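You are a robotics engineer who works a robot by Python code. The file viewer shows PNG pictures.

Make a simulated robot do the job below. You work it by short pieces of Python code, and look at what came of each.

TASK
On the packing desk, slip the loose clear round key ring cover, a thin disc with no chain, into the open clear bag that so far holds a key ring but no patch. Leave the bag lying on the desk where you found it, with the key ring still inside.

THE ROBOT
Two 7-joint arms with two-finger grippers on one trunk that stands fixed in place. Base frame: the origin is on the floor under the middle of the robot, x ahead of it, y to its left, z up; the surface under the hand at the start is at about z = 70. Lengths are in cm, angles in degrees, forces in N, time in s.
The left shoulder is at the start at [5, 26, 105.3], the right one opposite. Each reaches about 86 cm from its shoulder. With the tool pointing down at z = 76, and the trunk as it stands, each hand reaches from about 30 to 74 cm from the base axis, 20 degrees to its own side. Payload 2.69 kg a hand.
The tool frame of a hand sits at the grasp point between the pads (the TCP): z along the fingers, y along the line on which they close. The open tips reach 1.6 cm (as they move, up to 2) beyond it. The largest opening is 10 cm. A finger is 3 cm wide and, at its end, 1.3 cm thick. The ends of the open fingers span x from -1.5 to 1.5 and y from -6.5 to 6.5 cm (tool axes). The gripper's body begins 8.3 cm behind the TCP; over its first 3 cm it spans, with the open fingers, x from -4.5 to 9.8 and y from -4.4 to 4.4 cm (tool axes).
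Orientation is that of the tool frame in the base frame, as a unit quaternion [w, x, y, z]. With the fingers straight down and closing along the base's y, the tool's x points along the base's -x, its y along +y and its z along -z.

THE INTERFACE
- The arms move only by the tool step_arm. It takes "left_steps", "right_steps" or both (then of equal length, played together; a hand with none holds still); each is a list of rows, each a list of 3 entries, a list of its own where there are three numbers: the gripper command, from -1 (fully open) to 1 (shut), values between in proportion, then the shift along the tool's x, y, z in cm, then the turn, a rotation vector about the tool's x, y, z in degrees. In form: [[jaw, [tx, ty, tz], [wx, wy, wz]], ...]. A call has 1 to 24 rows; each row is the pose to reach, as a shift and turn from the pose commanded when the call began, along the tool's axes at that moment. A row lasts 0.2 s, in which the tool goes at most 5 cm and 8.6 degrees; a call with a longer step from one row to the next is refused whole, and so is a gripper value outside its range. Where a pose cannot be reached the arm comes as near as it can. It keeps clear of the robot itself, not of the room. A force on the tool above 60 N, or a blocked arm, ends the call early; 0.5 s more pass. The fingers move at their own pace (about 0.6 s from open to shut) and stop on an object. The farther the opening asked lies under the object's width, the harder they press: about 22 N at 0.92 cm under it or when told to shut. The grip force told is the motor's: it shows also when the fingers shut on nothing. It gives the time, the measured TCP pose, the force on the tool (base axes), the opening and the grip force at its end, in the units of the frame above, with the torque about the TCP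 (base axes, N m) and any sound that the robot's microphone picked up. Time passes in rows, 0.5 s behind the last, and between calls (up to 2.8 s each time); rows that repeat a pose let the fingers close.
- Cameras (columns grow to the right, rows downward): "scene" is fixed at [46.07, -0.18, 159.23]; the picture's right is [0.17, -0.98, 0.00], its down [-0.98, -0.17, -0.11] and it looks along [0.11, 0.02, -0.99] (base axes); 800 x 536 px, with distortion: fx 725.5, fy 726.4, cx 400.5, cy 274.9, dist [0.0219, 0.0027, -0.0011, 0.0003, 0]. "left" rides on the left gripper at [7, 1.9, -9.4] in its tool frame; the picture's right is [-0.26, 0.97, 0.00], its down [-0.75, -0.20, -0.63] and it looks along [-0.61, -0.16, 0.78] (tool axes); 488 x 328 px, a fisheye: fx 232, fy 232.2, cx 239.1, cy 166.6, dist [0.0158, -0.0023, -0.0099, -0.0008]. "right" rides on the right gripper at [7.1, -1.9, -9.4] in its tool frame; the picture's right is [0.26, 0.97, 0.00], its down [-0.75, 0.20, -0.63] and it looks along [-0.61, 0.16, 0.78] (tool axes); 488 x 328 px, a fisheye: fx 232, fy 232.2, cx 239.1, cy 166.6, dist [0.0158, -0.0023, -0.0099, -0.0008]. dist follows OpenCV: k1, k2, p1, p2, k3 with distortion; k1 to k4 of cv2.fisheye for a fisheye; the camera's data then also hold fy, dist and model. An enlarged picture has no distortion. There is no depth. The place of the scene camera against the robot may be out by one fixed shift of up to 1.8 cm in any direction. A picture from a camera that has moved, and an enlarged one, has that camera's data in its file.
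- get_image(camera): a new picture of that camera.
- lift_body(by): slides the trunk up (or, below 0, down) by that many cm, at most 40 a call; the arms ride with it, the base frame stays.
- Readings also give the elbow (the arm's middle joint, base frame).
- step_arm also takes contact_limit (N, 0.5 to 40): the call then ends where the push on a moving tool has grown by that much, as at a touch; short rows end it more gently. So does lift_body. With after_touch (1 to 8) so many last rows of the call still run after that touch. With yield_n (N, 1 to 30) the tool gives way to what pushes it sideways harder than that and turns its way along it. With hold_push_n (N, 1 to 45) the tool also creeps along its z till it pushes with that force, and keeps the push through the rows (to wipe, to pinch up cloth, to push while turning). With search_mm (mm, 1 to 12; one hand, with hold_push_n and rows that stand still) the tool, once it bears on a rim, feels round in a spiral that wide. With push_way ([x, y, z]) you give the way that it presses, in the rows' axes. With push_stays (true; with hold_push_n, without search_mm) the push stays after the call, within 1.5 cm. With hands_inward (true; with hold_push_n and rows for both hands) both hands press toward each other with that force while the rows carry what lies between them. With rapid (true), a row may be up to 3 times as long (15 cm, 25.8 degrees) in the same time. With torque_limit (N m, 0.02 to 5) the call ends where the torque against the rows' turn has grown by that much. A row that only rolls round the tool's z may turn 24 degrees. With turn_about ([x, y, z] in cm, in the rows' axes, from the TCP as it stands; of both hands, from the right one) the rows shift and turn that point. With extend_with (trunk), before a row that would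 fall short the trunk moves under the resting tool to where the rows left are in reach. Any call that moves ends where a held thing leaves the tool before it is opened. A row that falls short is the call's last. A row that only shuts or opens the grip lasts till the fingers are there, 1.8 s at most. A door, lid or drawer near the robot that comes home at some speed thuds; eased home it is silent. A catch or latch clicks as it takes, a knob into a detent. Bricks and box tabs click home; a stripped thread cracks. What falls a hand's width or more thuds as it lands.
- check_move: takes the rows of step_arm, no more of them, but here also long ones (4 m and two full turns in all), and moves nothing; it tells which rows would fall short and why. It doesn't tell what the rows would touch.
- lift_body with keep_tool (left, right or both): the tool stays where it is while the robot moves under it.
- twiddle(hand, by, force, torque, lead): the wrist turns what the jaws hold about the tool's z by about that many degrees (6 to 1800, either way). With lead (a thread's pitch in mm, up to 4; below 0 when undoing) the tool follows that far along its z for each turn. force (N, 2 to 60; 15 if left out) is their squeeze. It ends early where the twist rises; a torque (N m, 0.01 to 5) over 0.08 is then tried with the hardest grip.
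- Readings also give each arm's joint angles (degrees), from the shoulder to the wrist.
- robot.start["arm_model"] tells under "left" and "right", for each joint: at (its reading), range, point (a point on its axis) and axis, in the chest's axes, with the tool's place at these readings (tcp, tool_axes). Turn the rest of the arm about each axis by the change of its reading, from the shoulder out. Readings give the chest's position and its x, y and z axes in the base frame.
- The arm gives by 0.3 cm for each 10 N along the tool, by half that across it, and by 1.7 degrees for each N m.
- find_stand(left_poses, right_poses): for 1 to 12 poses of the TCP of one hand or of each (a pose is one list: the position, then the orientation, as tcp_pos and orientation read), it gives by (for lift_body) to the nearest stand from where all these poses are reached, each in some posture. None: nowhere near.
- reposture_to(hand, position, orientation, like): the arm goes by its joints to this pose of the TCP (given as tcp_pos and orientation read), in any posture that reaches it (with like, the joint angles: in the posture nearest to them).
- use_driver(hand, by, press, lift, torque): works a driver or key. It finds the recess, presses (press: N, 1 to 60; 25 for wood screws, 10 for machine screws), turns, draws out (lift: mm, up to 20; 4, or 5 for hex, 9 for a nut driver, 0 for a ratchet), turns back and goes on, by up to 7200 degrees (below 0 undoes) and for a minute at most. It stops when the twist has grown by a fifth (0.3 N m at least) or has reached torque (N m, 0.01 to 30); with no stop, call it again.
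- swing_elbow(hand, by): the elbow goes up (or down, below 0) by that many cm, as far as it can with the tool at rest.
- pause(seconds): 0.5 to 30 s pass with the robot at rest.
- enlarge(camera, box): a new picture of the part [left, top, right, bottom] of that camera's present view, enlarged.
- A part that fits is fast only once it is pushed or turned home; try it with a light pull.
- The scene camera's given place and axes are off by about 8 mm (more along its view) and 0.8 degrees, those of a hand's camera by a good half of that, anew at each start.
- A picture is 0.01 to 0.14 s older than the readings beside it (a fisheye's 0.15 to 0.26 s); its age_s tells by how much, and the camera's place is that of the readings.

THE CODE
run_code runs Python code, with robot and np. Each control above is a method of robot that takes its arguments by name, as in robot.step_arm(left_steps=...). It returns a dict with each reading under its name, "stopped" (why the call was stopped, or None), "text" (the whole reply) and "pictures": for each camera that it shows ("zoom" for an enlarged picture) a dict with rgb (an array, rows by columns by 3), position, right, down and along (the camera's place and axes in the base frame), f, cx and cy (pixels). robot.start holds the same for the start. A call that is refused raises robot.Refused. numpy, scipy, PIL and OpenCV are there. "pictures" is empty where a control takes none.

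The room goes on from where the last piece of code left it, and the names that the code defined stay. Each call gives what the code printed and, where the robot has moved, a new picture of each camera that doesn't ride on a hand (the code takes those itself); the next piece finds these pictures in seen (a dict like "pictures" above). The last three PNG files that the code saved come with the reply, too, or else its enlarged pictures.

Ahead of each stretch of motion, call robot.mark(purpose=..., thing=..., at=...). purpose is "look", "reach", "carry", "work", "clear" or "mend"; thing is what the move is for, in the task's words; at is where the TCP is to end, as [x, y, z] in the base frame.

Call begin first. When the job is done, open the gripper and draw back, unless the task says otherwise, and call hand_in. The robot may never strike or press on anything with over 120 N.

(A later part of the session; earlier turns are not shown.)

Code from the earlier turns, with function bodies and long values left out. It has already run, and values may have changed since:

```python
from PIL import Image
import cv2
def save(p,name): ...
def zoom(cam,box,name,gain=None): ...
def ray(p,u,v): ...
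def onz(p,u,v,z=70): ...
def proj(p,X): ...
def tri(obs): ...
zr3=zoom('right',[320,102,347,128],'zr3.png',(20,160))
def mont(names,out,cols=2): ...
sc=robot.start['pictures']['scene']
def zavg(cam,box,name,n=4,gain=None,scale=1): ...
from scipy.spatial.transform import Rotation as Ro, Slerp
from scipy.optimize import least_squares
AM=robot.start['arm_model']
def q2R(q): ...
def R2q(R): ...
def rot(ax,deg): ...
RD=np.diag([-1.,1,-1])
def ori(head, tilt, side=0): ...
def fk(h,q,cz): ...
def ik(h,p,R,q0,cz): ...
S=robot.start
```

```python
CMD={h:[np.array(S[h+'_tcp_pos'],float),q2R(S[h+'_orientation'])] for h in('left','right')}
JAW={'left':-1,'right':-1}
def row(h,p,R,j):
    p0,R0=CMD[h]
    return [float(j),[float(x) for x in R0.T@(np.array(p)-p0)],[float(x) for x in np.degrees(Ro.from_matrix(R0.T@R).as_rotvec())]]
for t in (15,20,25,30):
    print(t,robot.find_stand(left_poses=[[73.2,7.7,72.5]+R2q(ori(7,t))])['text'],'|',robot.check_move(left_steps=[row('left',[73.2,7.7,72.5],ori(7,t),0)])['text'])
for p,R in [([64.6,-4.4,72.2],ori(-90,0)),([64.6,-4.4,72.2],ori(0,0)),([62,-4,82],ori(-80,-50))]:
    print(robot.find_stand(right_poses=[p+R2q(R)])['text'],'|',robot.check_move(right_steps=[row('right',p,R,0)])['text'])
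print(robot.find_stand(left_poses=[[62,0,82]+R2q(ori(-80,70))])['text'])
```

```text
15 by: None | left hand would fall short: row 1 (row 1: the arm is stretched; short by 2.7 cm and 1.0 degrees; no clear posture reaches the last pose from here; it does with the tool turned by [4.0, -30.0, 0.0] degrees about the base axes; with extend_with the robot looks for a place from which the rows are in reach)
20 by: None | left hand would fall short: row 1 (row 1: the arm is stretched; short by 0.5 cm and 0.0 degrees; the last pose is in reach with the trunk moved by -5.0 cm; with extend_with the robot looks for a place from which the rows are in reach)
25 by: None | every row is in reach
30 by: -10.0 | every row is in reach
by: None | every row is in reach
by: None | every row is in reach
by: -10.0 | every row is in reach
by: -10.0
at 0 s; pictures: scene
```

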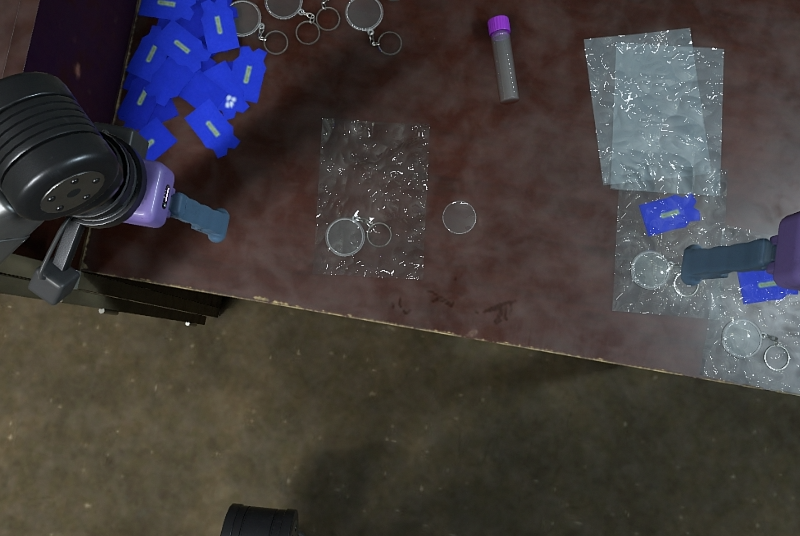

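```python
from scipy.interpolate import PchipInterpolator, CubicSpline
from scipy.spatial.transform import RotationSpline
LAST=dict(S)
def jw(w): return float(np.clip(1-w/5.,-1,1))
def ease(t,a=0.3):
    v=1/(1-a)
    return np.where(t<a,v*t*t/(2*a),np.where(t>1-a,1-v*(1-t)**2/(2*a),v*(t-a/2)))
def path(h,wps,n,ts=None,a=0.3):
    P=np.array([CMD[h][0]]+[w[0] for w in wps],float);Rs=Ro.from_matrix([CMD[h][1]]+[w[1] for w in wps]);J=[JAW[h]]+[w[2] for w in wps]
    if ts is None:
        d=np.maximum(np.linalg.norm(np.diff(P,axis=0),axis=1)/3,np.degrees((Rs[:-1].inv()*Rs[1:]).magnitude())/8)+1e-6
        ts=np.r_[0,np.cumsum(d)]/d.sum()
    s=np.clip(ease(np.arange(1,n+1)/n,a),0,1)
    if len(P)==2: pp=P[0]+np.outer(s,P[1]-P[0]);RR=Slerp([0,1],Rs)(s).as_matrix()
    else: pp=PchipInterpolator(ts,P)(s);ts=np.array(ts,float);ts[-1]=1;RR=Slerp(ts,Rs)(s).as_matrix()
    return [(pp[i],RR[i],float(np.interp(s[i],ts,J))) for i in range(n)]
def show(r,hs=('left','right')):
    print('t',r['time_s'],'stopped',r['stopped'])
    for h in hs: print(h,r[h+'_tcp_pos'],'cmd',CMD[h][0],'dR',np.degrees(Ro.from_matrix(q2R(r[h+'_orientation'])@CMD[h][1].T).as_rotvec()),'F',r[h+'_contact_force'],'T',r[h+'_ft_torque'],'w',r[h+'_width'],'gf',r[h+'_gripper_force'],'q',r[h+'_joint angles'])
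    for ln in r['text'].splitlines():
        if not ln.startswith(('left_','right_','time_s','chest','trunk')): print('  >',ln)
def play(L=None,R=None,check=False,**kw):
    global LAST
    seq={k:v for k,v in(('left',L),('right',R)) if v}
    args={h+'_steps':[row(h,*w) for w in v] for h,v in seq.items()}
    if check: 
        t=robot.check_move(**args)['text'];print(t);return t
    r=robot.step_arm(**args,**kw);LAST=r
    for h,v in seq.items():
        if r['stopped'] or 'hold_push_n' in kw: CMD[h]=[np.array(r[h+'_tcp_pos'],float),q2R(r[h+'_orientation'])]
        else: CMD[h]=[np.array(v[-1][0],float),v[-1][1]]
        JAW[h]=v[-1][2]
    show(r,tuple(seq));return r
robot.mark(purpose='reach',thing='clear round key ring cover',at=[64.6,-4.4,75.5])
r=robot.lift_body(by=-7);print(r['text'])
for h in CMD: CMD[h]=[np.array(r[h+'_tcp_pos'],float),q2R(r[h+'_orientation'])]
RG=ori(-80,0)
pr=path('right',[([63.2,-9,82.5],ori(-62,0),jw(6)),([64.58,-4.41,75.5],RG,jw(5.6))],16)
if play(R=pr,check=True).startswith('every'):
    r=play(R=pr)
    print(r['pictures'].keys())
    pR=robot.get_image(camera='right')['pictures']['right'];save(pR,'r.png')
    print(proj(pR,[64.58,-4.41,70.4]))
```

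```text
time_s: 1.4
left_tcp_pos: [55.3, 24.03, 86.21]
left_orientation: [0.0, -0.001, 1.0, 0.001]
left_contact_force: [-0.1, -0.2, -0.3]
left_ft_torque: [-0.01, 0.02, -0.04]
left_width: 9.99
left_gripper_force: 0.0
left_joint angles: [78.3, 33.6, -56.5, 83.7, 76.1, -115.2, 44.0]
left_elbow: [33.0, 42.66, 93.83]
right_tcp_pos: [57.23, -27.07, 95.99]
right_orientation: [-0.001, 0.0, 1.0, 0.0]
right_contact_force: [-0.5, 0.7, 0.4]
right_ft_torque: [0.02, 0.03, 0.01]
right_width: 9.99
right_gripper_force: 0.1
right_joint angles: [99.6, 34.5, -72.7, 70.5, -89.9, 114.0, -142.8]
right_elbow: [32.68, -42.98, 103.16]
trunk travel left (down, up): [-4.1, 28.2]
chest position: [0.02, 0.05, 98.12]
chest axes: [[1.0, 0.0, 0.0002], [0.0, 1.0, 0.0], [-0.0002, 0.0, 1.0]]
every row is in reach
t 5.1 stopped None
right [64.74, -4.32, 75.45] cmd [64.58 -4.41 75.5 ] dR [ 0.01 -0.16  0.14] F [-0.4, 0.0, 0.8] T [0.03, -0.02, 0.0] w 5.65 gf 0.1 q [88.6, -3.7, -93.0, 33.0, -88.4, 87.2, -63.5]
  > right joints allow a turn about the tool's z of: [230.0, -100.0]
dict_keys([])
[237.48 116.24]
at 5 s; pictures: scene, r.png
```

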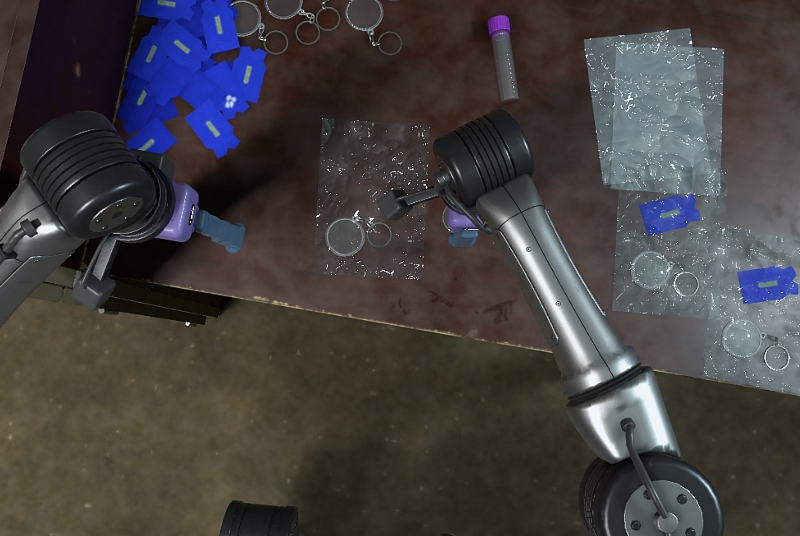

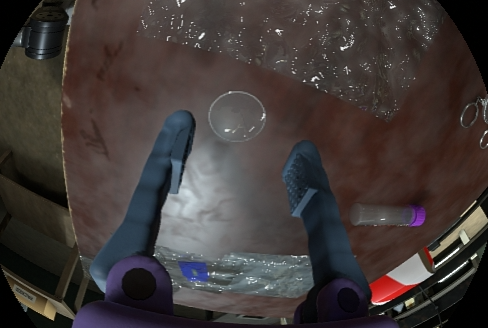

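```python
def zat(cam,X,half,name,gain=None,n=1,scale=1):
    p=robot.get_image(camera=cam)['pictures'][cam]
    u,v=proj(p,X);H,W=p['rgb'].shape[:2]
    hv=half*(0.67 if cam=='scene' else 1)
    box=[int(max(0,u-half)),int(max(0,v-hv)),int(min(W,u+half)),int(min(H,v+hv))]
    return zavg(cam,box,name,n,gain,scale)
a=zat('right',[64.58,-4.41,70.4],38,'a.png',scale=2)
b=zat('left',[64.58,-4.41,72.8],35,'b.png',scale=2)
c=zat('right',[64.58,-4.41,73.5],85,'c.png',scale=2)
print(a['f'],b['f'],c['f'])
```

```text
1393.7 943.7 586.5
at 5 s; pictures: a.png, b.png, c.png
```

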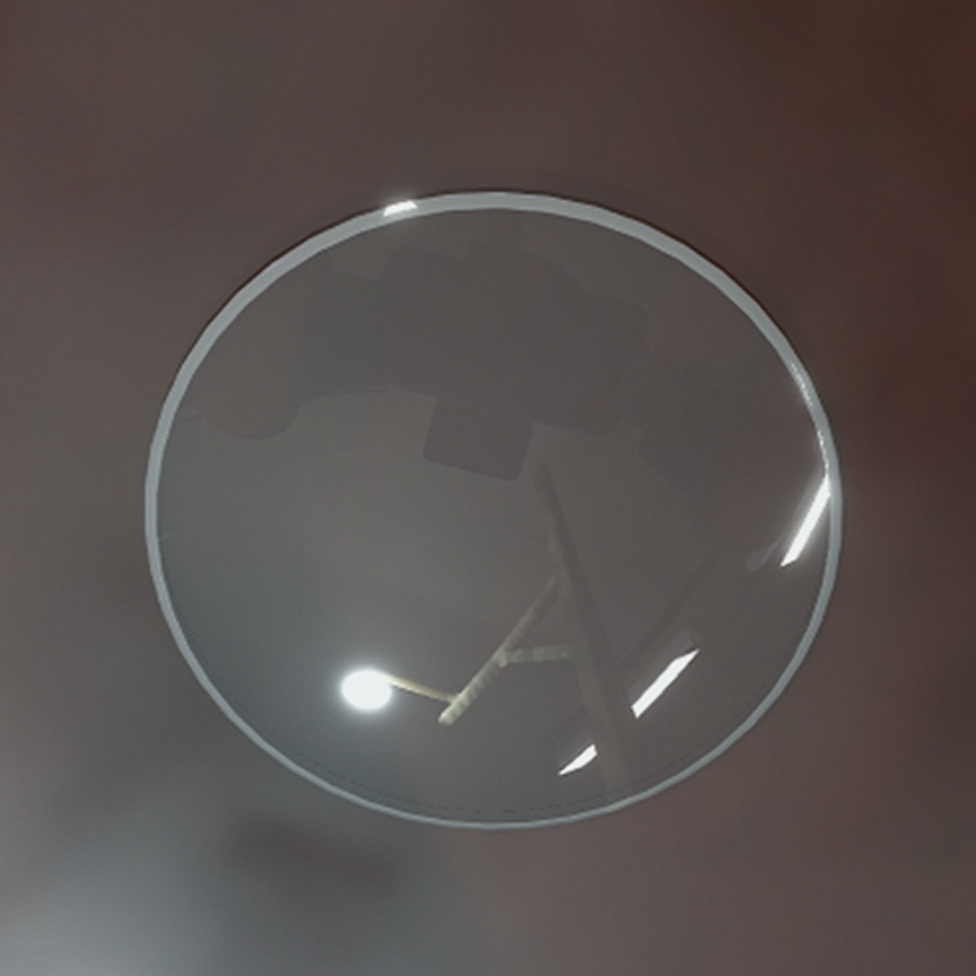

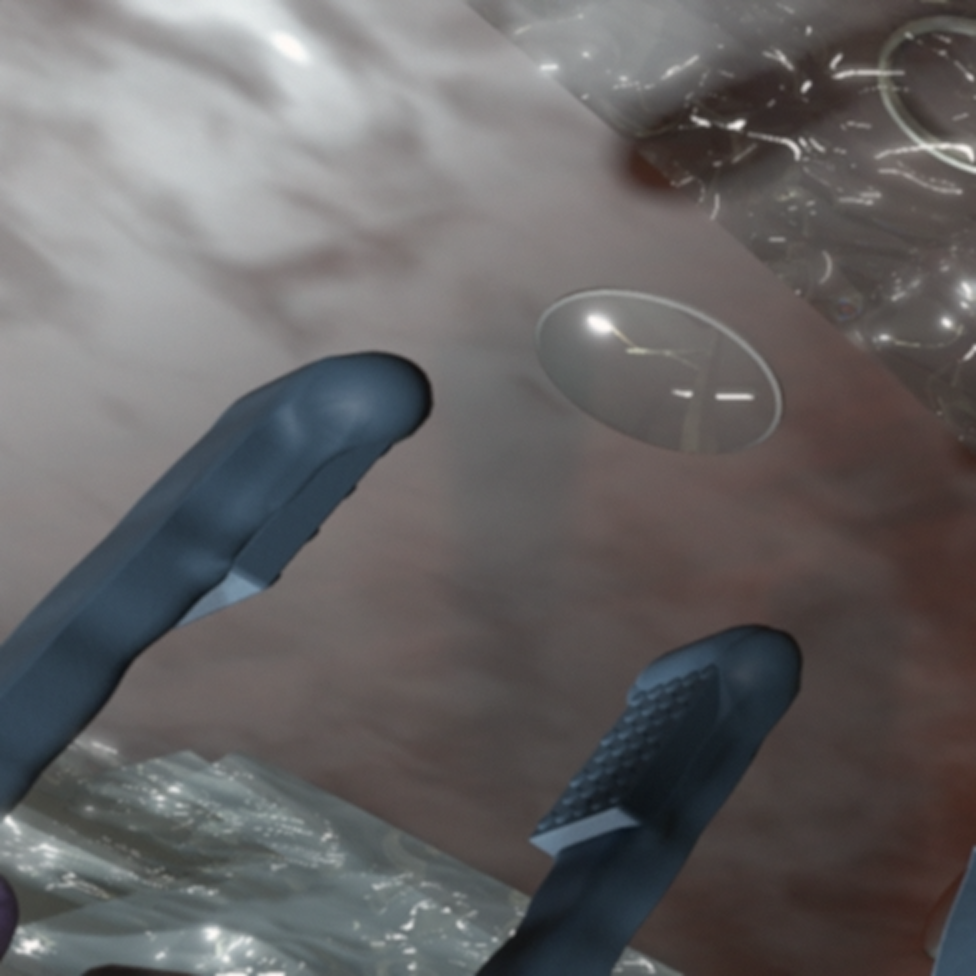

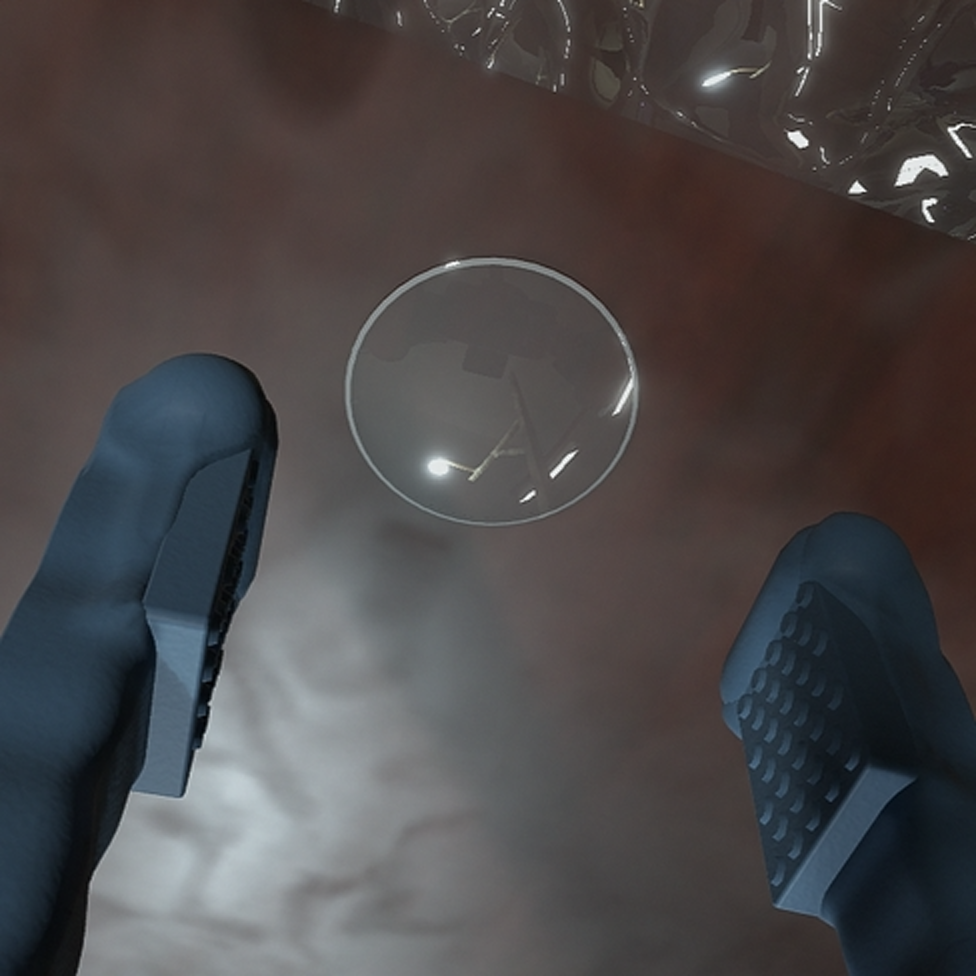

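```python
pT=np.array(LAST['right_tcp_pos']);RT=q2R(LAST['right_orientation'])
def tool(X): return RT.T@(X-pT)
for n,(uc,ub) in dict(tipP=((812,583),(716,664)),rootP=((866,765),(620,808)),rootM=((775,905),(531,838)),tipM=((740,705),(640,697)),rootP2=((208,618),(266,588)),rootP2b=((145,605),(228,568)),rootPb=((918,778),(641,823)),tipP2=((252,448),(385,450)),ball2=((200,420),(378,402)),ball1=((850,572),(757,668))).items():
    X,res=tri([(c,uc[0]/2,uc[1]/2),(b,ub[0]/2,ub[1]/2)]);print(n,tool(X),res)
X,res=tri([(a,494/2,505/2),(b,659/2,372/2)]);print('disc',X,res,tool(X))
X,res=tri([(a,494/2,505/2),(zr3,242,255)]);print('disc',X,res,tool(X))
rim=np.array([onz(a,u/2,v/2,70.3) for u,v in[(145,505),(842,510),(492,191),(495,829)]]);print(rim,np.linalg.norm(rim[0]-rim[1]),np.linalg.norm(rim[2]-rim[3]))
d=zat('left',pT+RT@np.array([0,3.4,0.8]),14,'a.png',gain=(0,140),n=3,scale=2)
e=zat('left',[64.58,-4.41,70.4],16,'b.png',gain=(40,200),n=3,scale=2)
f=zat('right',pT+RT@np.array([0,3.4,0.8]),35,'c.png',gain=(0,120),n=3,scale=2)
```

```text
tipP [0.88 3.24 0.54] [0.17 0.17]
rootP [ 0.88  3.19 -2.27] [0.25 0.25]
rootM [-0.9   3.07 -2.42] [0.23 0.23]
tipM [-0.74  3.12  0.33] [0.23 0.23]
rootP2 [ 1.43 -2.68 -2.71] [0.02 0.02]
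rootP2b [ 1.39 -3.16 -2.71] [0.05 0.05]
rootPb [ 0.83  3.68 -2.26] [0.21 0.21]
tipP2 [ 1.3  -2.77 -0.02] [0. 0.]
ball2 [ 1.12 -3.3   0.61] [0.05 0.05]
ball1 [0.87 3.84 0.94] [0.22 0.22]
disc [64.58 -4.23 70.6 ] [0.08 0.08] [ 0.11 -0.16  4.85]
disc [64.59 -4.4  70.35] [0.02 0.02] [-0.05 -0.18  5.1 ]
[[62.77 -5.26 70.3 ]
 [66.39 -3.6  70.3 ]
 [63.8  -2.77 70.3 ]
 [65.51 -6.4  70.3 ]] 3.9849352764643315 4.008772831522331
at 5 s; pictures: a.png, b.png, c.png
```

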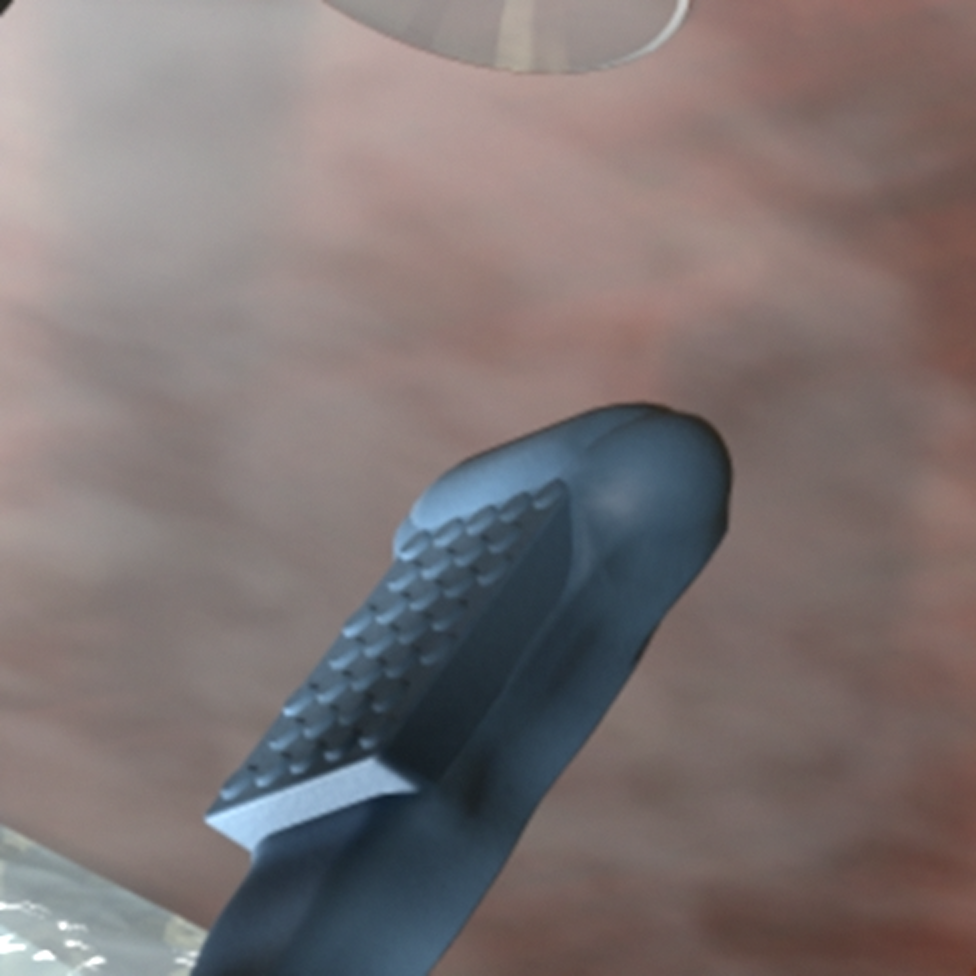

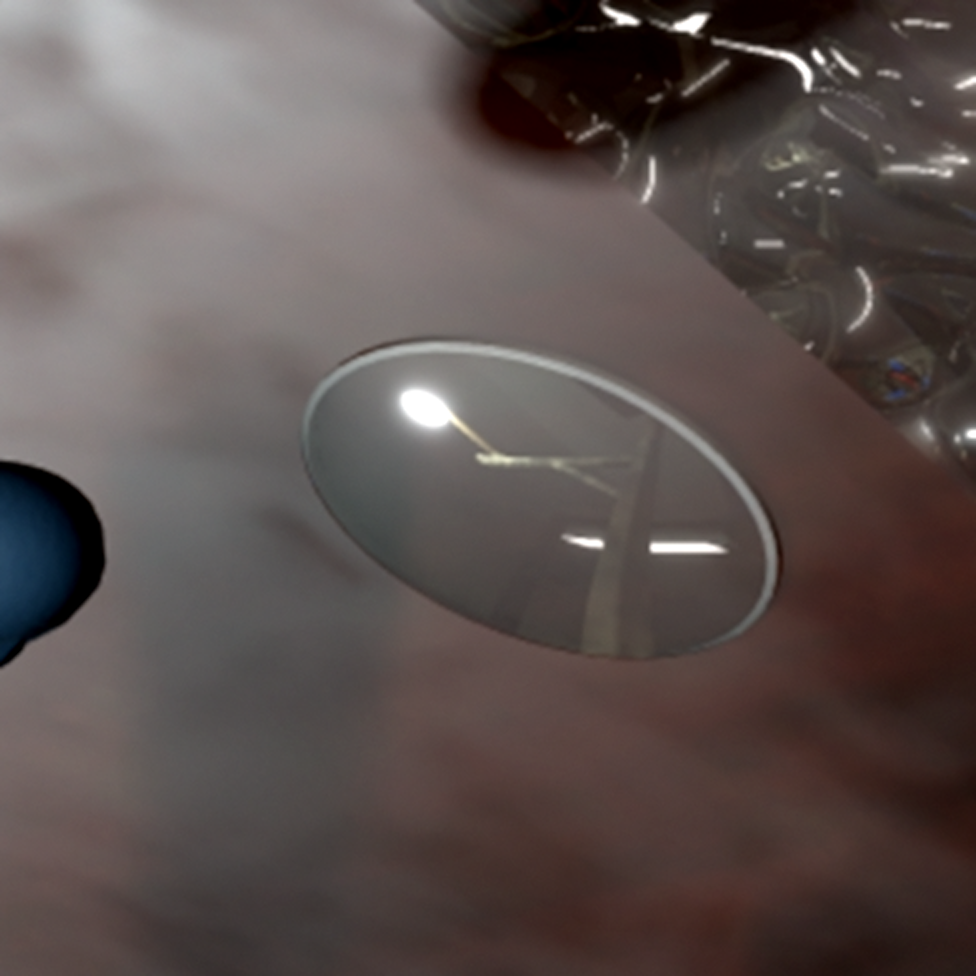

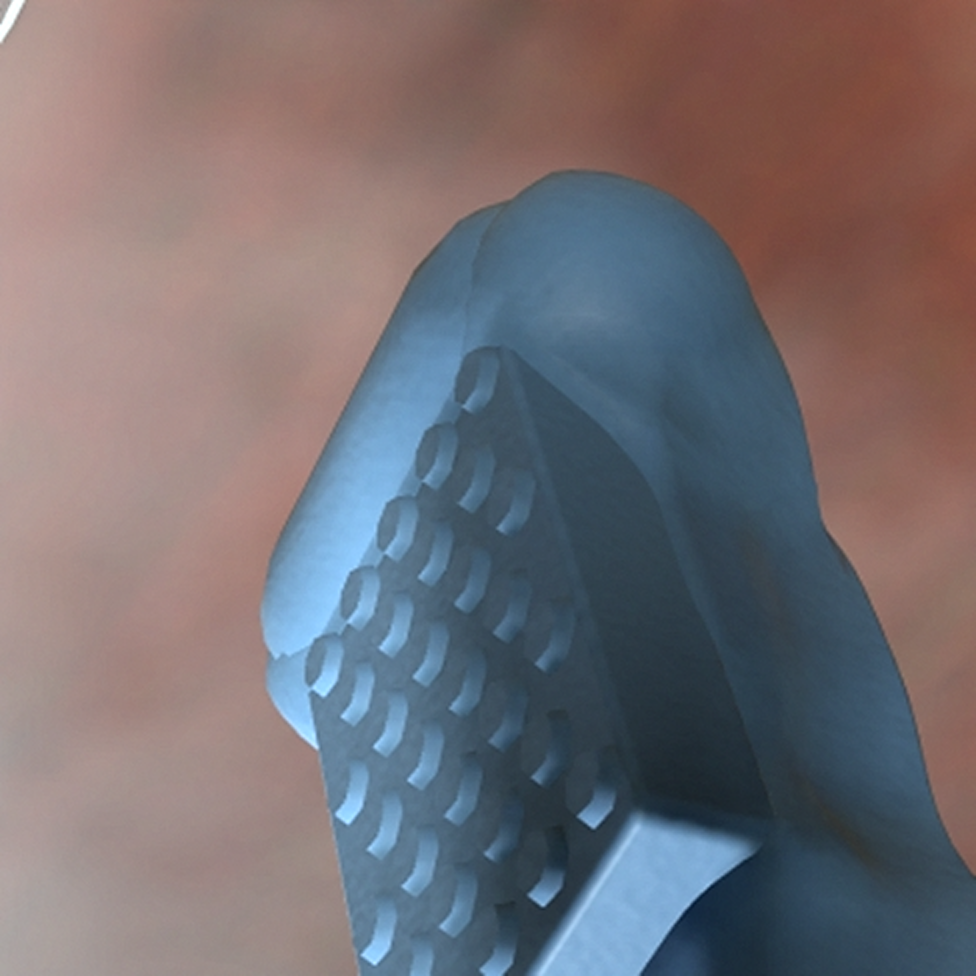

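```python
RG=ori(-90,0)
robot.mark(purpose='reach',thing='clear round key ring cover',at=[64.9,-4.5,72.2])
r=play(R=path('right',[([64.9,-4.55,73.0],RG,1)],5))
r=play(R=[(np.array([64.9,-4.55,73.0-0.12*i]),RG,1) for i in range(1,13)],contact_limit=2.5)
pT=np.array(LAST['right_tcp_pos']);RT=q2R(LAST['right_orientation'])
a=zat('right',[64.58,-4.41,70.4],60,'a.png')
b=zat('left',[64.58,-4.41,71],22,'b.png')
mont(['a.png','b.png'],'m1.png')
c=zat('right',[50,-4.4,70.2],40,'c.png')
d=zat('left',[50,-4.4,70.2],30,'d.png')
mont(['c.png','d.png'],'m2.png')
e=zat('scene',[50,-4.4,70.2],67,'e.png')
mont(['a.png','b.png'],'m1.png');mont(['c.png','d.png'],'m2.png')
for p in (c,d,e): print([proj(p,[50,y,70.2]) for y in(-7,-4.4,-2)])
```

```text
t 6.3 stopped None
right [65.02, -4.46, 73.0] cmd [64.9  -4.55 73.  ] dR [-0.08  0.08  0.08] F [-0.1, 0.4, -0.5] T [0.02, -0.03, 0.01] w 0.0 gf 20.8 q [86.3, -5.5, -93.6, 28.6, -88.8, 85.3, -56.1]
  > right joints allow a turn about the tool's z of: [220.0, -110.0]
t 9.2 stopped stopped in row 12 (right hand): the force on the tool changed by as much as was asked; the commanded pose now lies on the row's line, as far along as the tool got
right [64.98, -4.55, 71.76] cmd [64.98 -4.55 71.76] dR [0. 0. 0.] F [0.1, -0.5, 0.8] T [0.0, -0.05, -0.02] w 0.0 gf 17.7 q [85.3, -5.9, -93.9, 27.7, -89.1, 84.3, -56.0]
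  > right joints allow a turn about the tool's z of: [220.0, -110.0]
  > stopped in row 12 (right hand): the force on the tool changed by as much as was asked; the commanded pose now lies on the row's line, as far along as the tool got
[array([221.17, 471.43]), array([192.55, 421.01]), array([157.54, 359.31])]
[array([248.62, 291.97]), array([301.98, 274.68]), array([352.79, 258.22])]
[array([525.26, 295.01]), array([400.03, 273.04]), array([284.55, 252.78])]
at 9 s; pictures: scene, e.png, m1.png, m2.png
```

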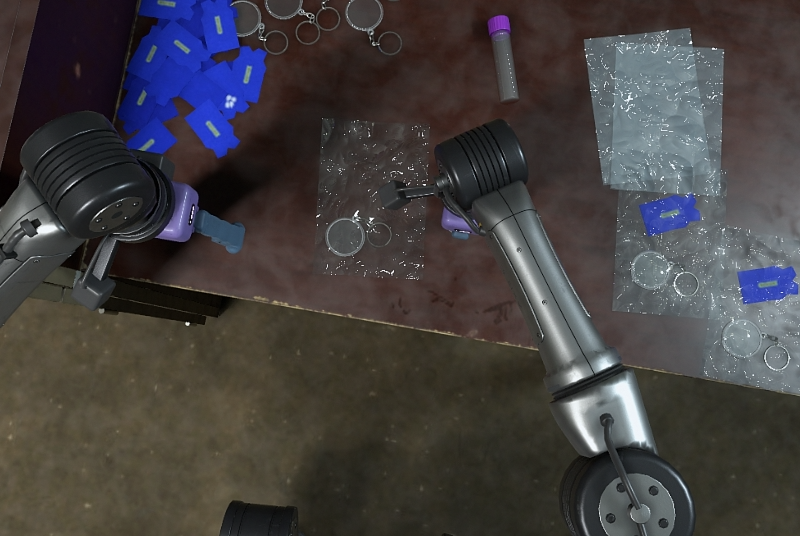

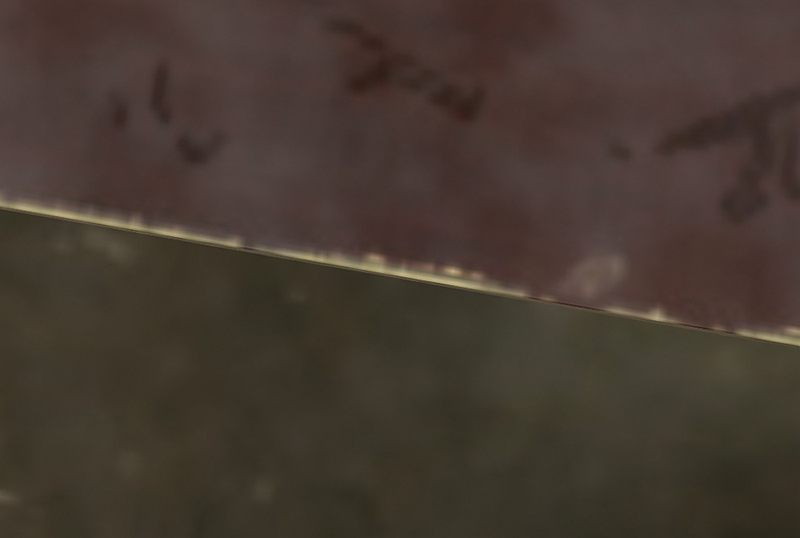

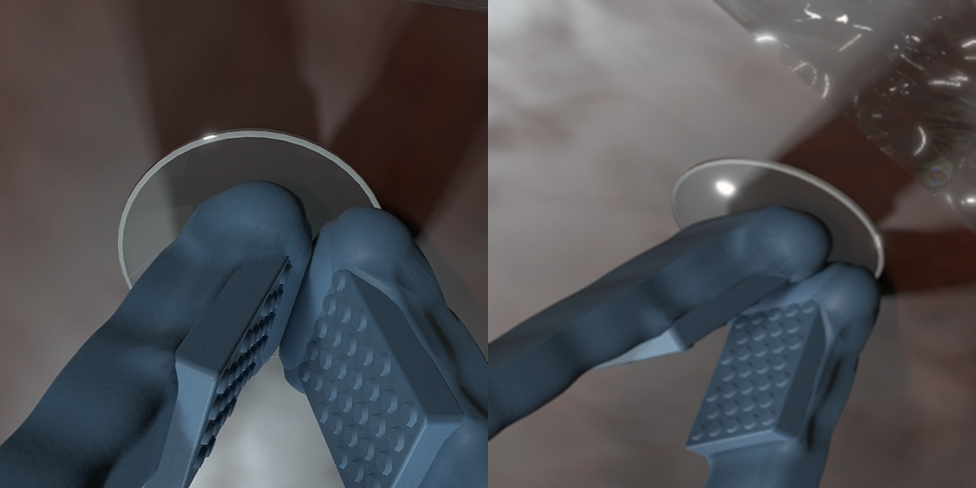

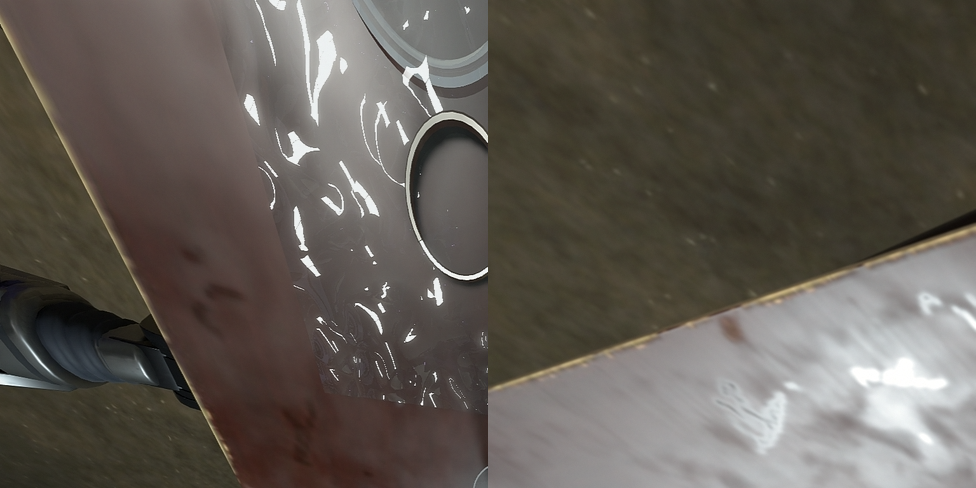

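```python
for p,uvs in ((c,[(100,215),(200,410)]),(d,[(100,360),(400,258)]),(e,[(200,243),(600,312)])):
    print([onz(p,*uv,70.0) for uv in uvs])
robot.mark(purpose='work',thing='clear round key ring cover',at=[50.9,-8,71.7])
z0=CMD['right'][0][2]
r=play(R=path('right',[([52.6,-7.8,z0],RG,1)],16,a=0.25),hold_push_n=3.5)
pT=np.array(LAST['right_tcp_pos']);RT=q2R(LAST['right_orientation'])
X=pT+[-0.8,0,-1.5]
a=zat('right',X,75,'a.png',scale=2)
b=zat('left',X,25,'b.png',scale=2)
```

```text
[array([50.47,  1.86, 70.  ]), array([50.35, -3.88, 70.  ])]
[array([ 50.66, -16.  ,  70.  ]), array([50.46, -0.5 , 70.  ])]
[array([49.91, -0.25, 70.  ]), array([49.93, -8.58, 70.  ])]
t 12.7 stopped None
right [52.59, -7.73, 71.72] cmd [52.59 -7.73 71.72] dR [0. 0. 0.] F [1.2, -0.2, 4.7] T [-0.03, -0.02, -0.01] w 0.0 gf 17.4 q [86.8, 19.9, -95.7, 83.2, -92.5, 82.7, -26.6]
  > right joints allow a turn about the tool's z of: [200.0, -140.0]
at 13 s; pictures: scene, a.png, b.png
```

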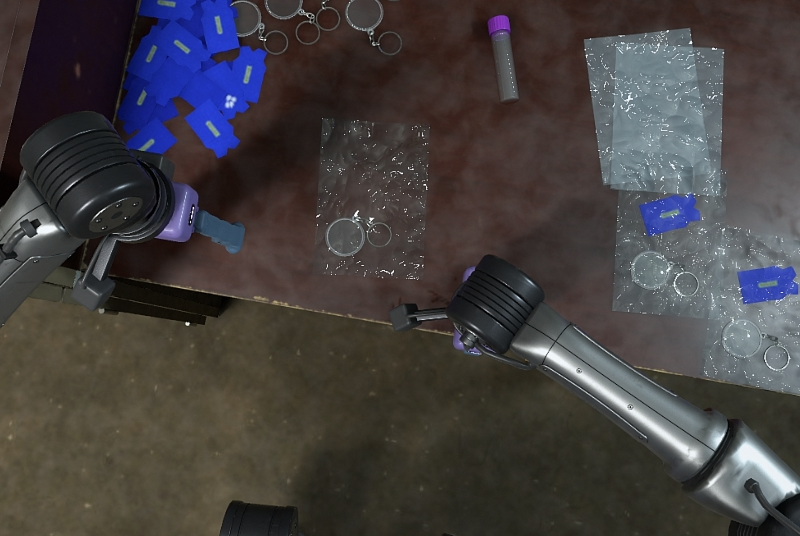

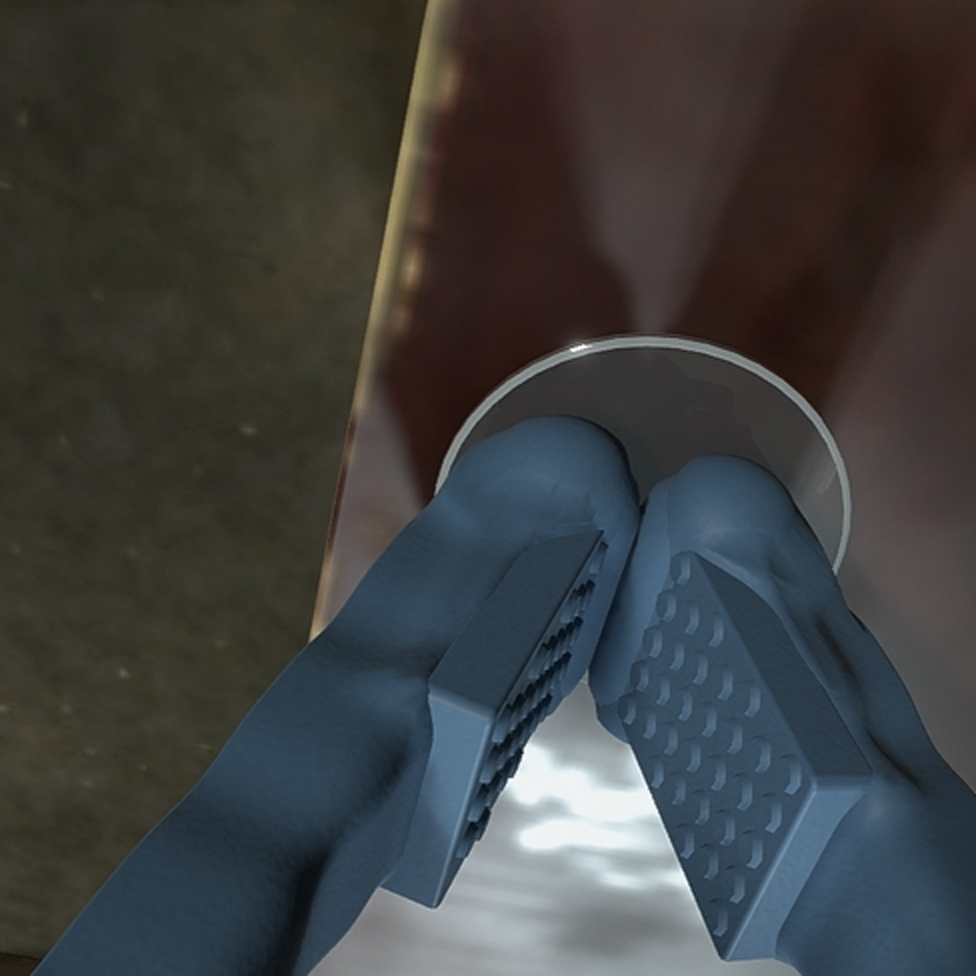

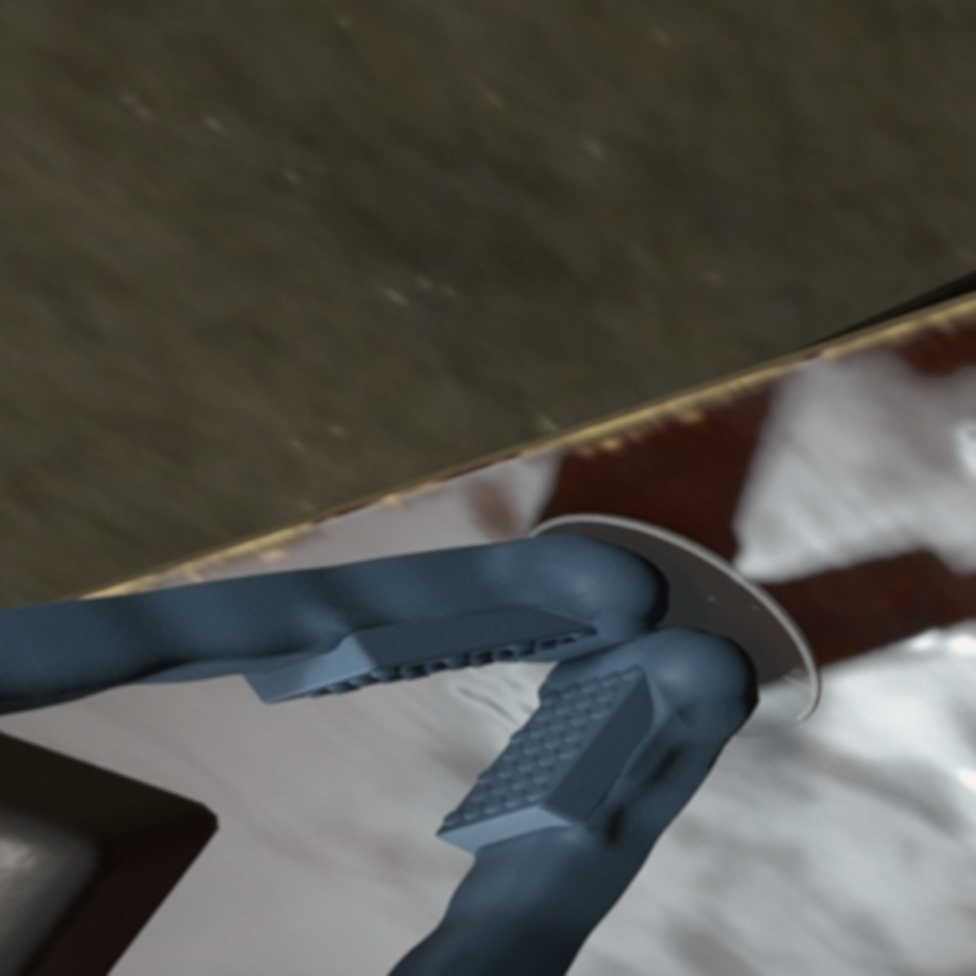

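```python
def circ(p,uvs,z,s=2):
    P=np.array([onz(p,u/s,v/s,z)[:2] for u,v in uvs])
    A=np.c_[2*P,np.ones(len(P))];x=np.linalg.lstsq(A,(P**2).sum(1),rcond=None)[0]
    return x[:2],np.sqrt(x[2]+x[:2]@x[:2])
for zz in (70.0,70.2):
    print(circ(a,[(436,490),(480,398),(560,350),(645,336),(740,357),(815,420),(851,510),(838,572)],zz+0.05))
    print([onz(a,u/2,v/2,zz) for u,v in[(427,0),(362,350),(310,638)]],[onz(a,u/2,v/2,zz) for u,v in[(445,0),(378,350),(325,620)]])
print('finger mid',onz(a,640/2,510/2,70.85),onz(a,588/2,660/2,70.85))
print([onz(b,u/2,v/2,70.0) for u,v in[(400,492),(700,388),(818,690),(535,530)]])
```

```text
(array([53.07, -7.65]), np.float64(2.042960880308642))
[array([50.16, -3.49, 70.  ]), array([50.14, -6.48, 70.  ]), array([50.14, -9.85, 70.  ])] [array([50.29, -3.45, 70.  ]), array([50.28, -6.44, 70.  ]), array([50.25, -9.57, 70.  ])]
(array([53.02, -7.52]), np.float64(2.0062829470878527))
[array([50.17, -3.44, 70.2 ]), array([50.15, -6.37, 70.2 ]), array([50.15, -9.68, 70.2 ])] [array([50.3, -3.4, 70.2]), array([50.29, -6.34, 70.2 ]), array([50.26, -9.41, 70.2 ])]
finger mid [52.84 -6.93 70.85] [52.83 -8.72 70.85]
[array([ 50.46, -10.09,  70.  ]), array([50.36, -3.87, 70.  ]), array([55.12, -6.77, 70.  ]), array([51.53, -8.63, 70.  ])]
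at 13 s; pictures: none, as the robot has not moved
```

```python
p0=CMD['right'][0].copy()
robot.mark(purpose='work',thing='clear round key ring cover',at=[50.2,-7.7,71.7])
r=play(R=path('right',[(p0+[-2.38,0,0],CMD['right'][1],1)],7,a=0.3),hold_push_n=3.5)
pT=np.array(LAST['right_tcp_pos']);RT=q2R(LAST['right_orientation'])
X=pT+[-0.8,0,-1.5]
a=zat('right',X,75,'a.png',scale=2)
b=zat('left',X,25,'b.png',scale=2)
```

```text
t 14.3 stopped None
right [50.27, -7.8, 71.82] cmd [50.27 -7.8  71.82] dR [0. 0. 0.] F [-0.2, -0.1, 2.3] T [0.0, -0.01, 0.01] w 0.0 gf 17.2 q [86.8, 21.9, -96.0, 89.2, -93.1, 82.7, -22.6]
  > right joints allow a turn about the tool's z of: [190.0, -150.0]
at 14 s; pictures: scene, a.png, b.png
```

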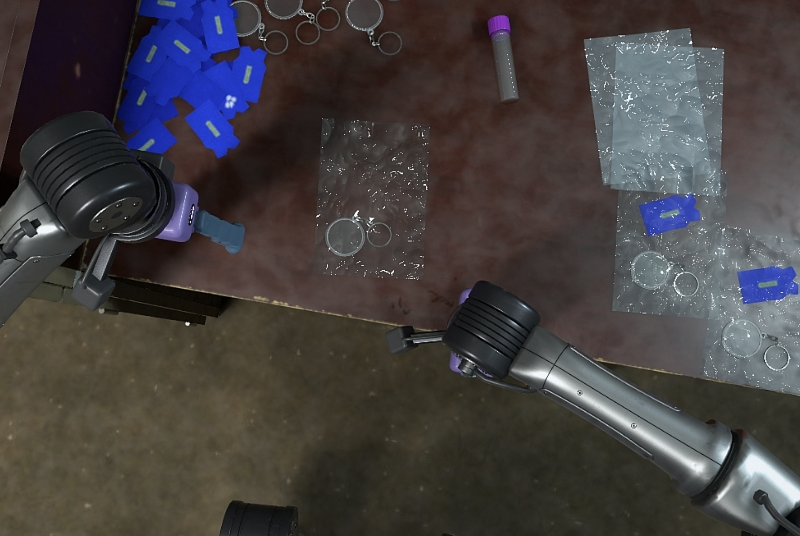

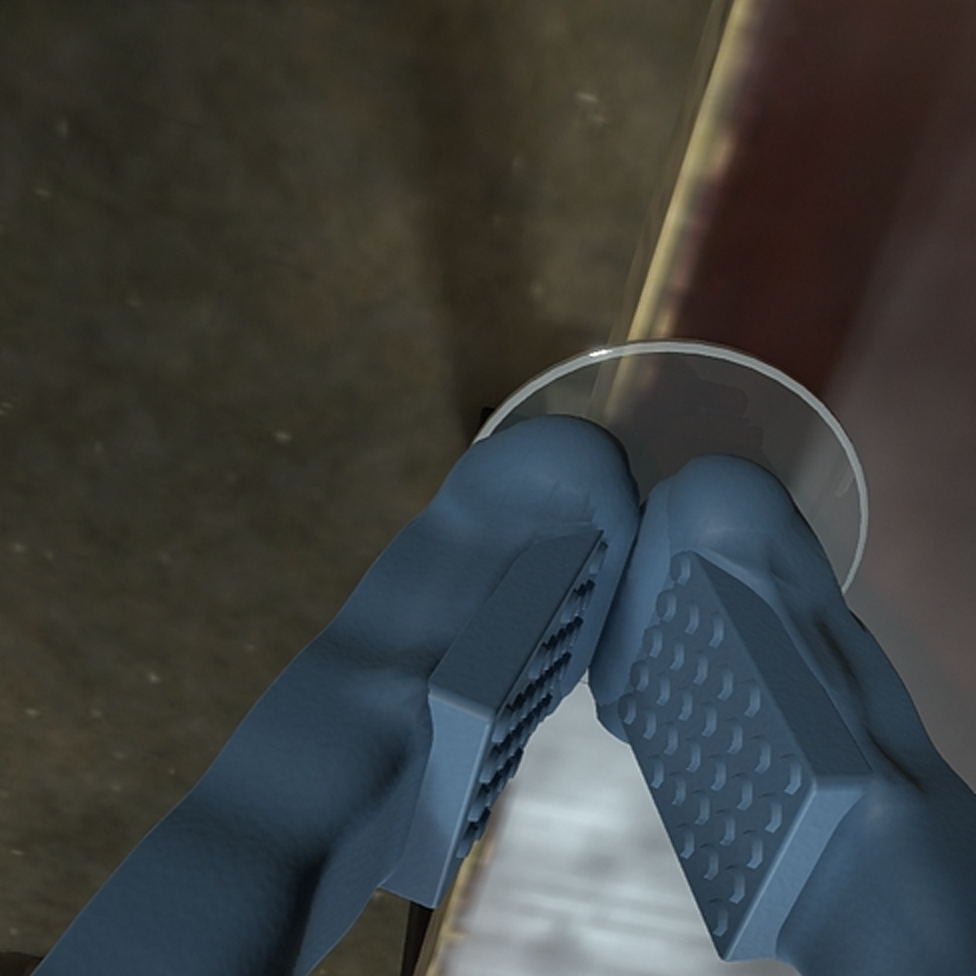

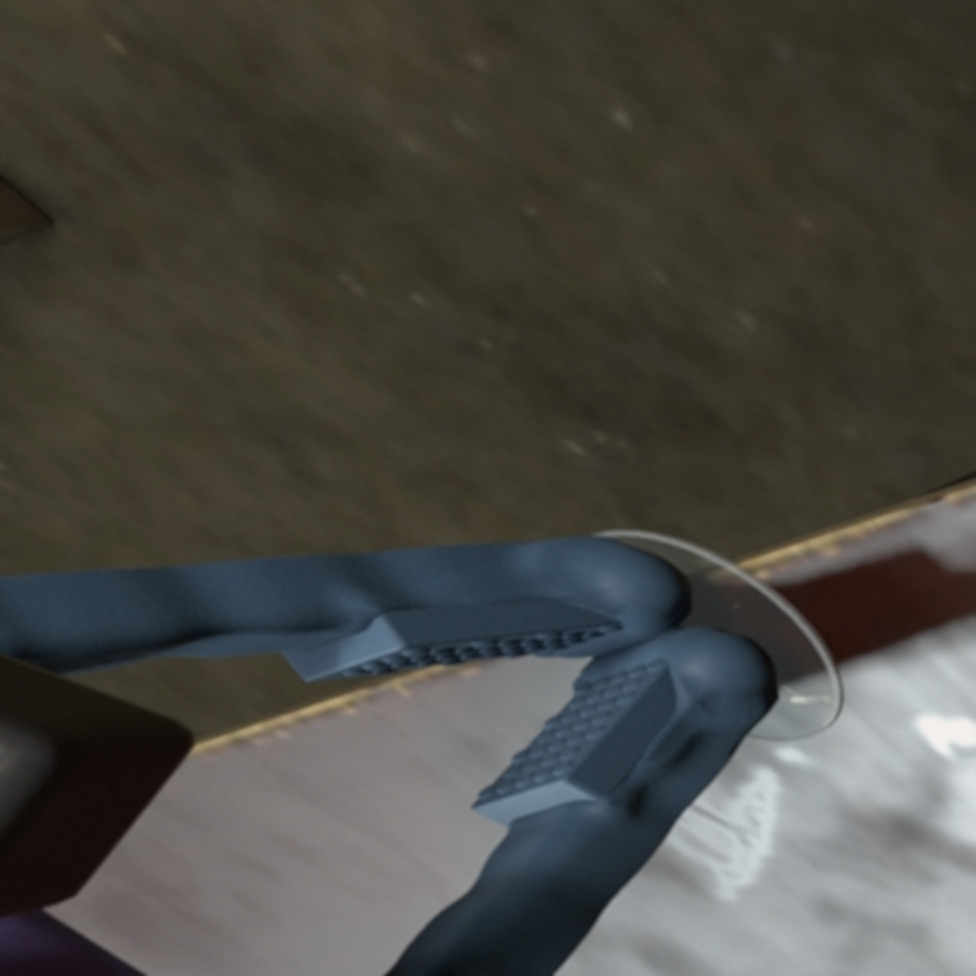

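```python
print(circ(a,[(474,440),(520,385),(590,348),(670,340),(760,362),(835,426),(868,515),(846,592)],70.2))
print([onz(a,u/2,v/2,70.1) for u,v in[(733,0),(630,330),(440,930)]],[onz(a,u/2,v/2,70.1) for u,v in[(748,0),(645,335),(455,930)]])
def lev(t,head=0): return rot([0,0,1],head)@rot([0,1,0],-t)@ori(-90,0)
q=np.array(LAST['right_joint angles']);cz=LAST['chest position'][2]
for p,R in [([50,-7.8,73.5],lev(5)),([47,-7.8,74],lev(35)),([45,-7.8,72],lev(70)),([45,-7.8,70.3],lev(90)),([48.2,-7.8,70.3],lev(90)),([52,-10,80],lev(80,30)),([60,-10,84],lev(65,70)),([62,-6,82],lev(55,100)),([60,-6,84],lev(50,120))]:
    q,e=ik('right',np.array(p),R,q,cz);print(p,q.round(0),round(e,2),fk('right',q,cz)[2][[3,5]].round(0).tolist())
p0=CMD['right'][0].copy()
pr=path('right',[(p0+[0,0,1.2],lev(0.5),1),([47.5,-7.8,74],lev(30),jw(1.2)),([45,-7.8,72],lev(68),jw(2.2)),([45.2,-7.8,70.25],lev(90),jw(2.2))],19,ts=[0,0.06,0.36,0.76,1],a=0.22)
play(R=pr,check=True)
```

```text
(array([50.93, -7.74]), np.float64(2.049664945854348))
[array([50.11, -2.99, 70.1 ]), array([50.1 , -5.79, 70.1 ]), array([ 50.05, -14.23,  70.1 ])] [array([50.22, -2.96, 70.1 ]), array([50.24, -5.8 , 70.1 ]), array([ 50.24, -14.18,  70.1 ])]
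[50, -7.8, 73.5] [ 89.  23. -96.  94. -96.  82. -18.] 0.0 [[36.0, -37.0, 97.0], [48.0, -8.0, 94.0]]
[47, -7.8, 74] [  86.   27. -101.  120. -134.   85.    8.] 0.0 [[35.0, -39.0, 96.0], [35.0, -8.0, 91.0]]
[45, -7.8, 72] [  99.    4. -139.  125. -164.  100.   54.] 0.0 [[38.0, -27.0, 102.0], [26.0, -8.0, 79.0]]
[45, -7.8, 70.3] [  93.  -10. -147.  115. -164.  115.   64.] 3.05 [[37.0, -19.0, 99.0], [25.0, -5.0, 73.0]]
[48.2, -7.8, 70.3] [  94.   -9. -147.  111. -164.  111.   63.] 3.31 [[37.0, -20.0, 99.0], [27.0, -5.0, 73.0]]
[52, -10, 80] [ 129.   -2. -147.  128. -164.   71.   60.] 10.63 [[32.0, -24.0, 118.0], [31.0, -10.0, 89.0]]
[60, -10, 84] [ 111.   38. -131.   89. -164.  -26.  -10.] 0.0 [[31.0, -45.0, 107.0], [54.0, -27.0, 93.0]]
[62, -6, 82] [ 106.   13. -142.   52. -164.  -67.  -14.] 0.0 [[37.0, -32.0, 106.0], [65.0, -23.0, 94.0]]
[60, -6, 84] [ 102.    3. -147.   34. -164.  -91.  -21.] 1.42 [[38.0, -27.0, 104.0], [68.0, -20.0, 97.0]]
right hand would fall short: row 16, 17, 18, 19 (row 16: joint 3, 5 at its end (1 is at the shoulder); short by 0.5 cm and 5.0 degrees; no clear posture reaches the last pose from here; it does with the tool turned by [0.0, 15.0, 0.0] degrees about the base axes; with extend_with the robot looks for a place from which the rows are in reach)
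at 14 s; pictures: scene
```

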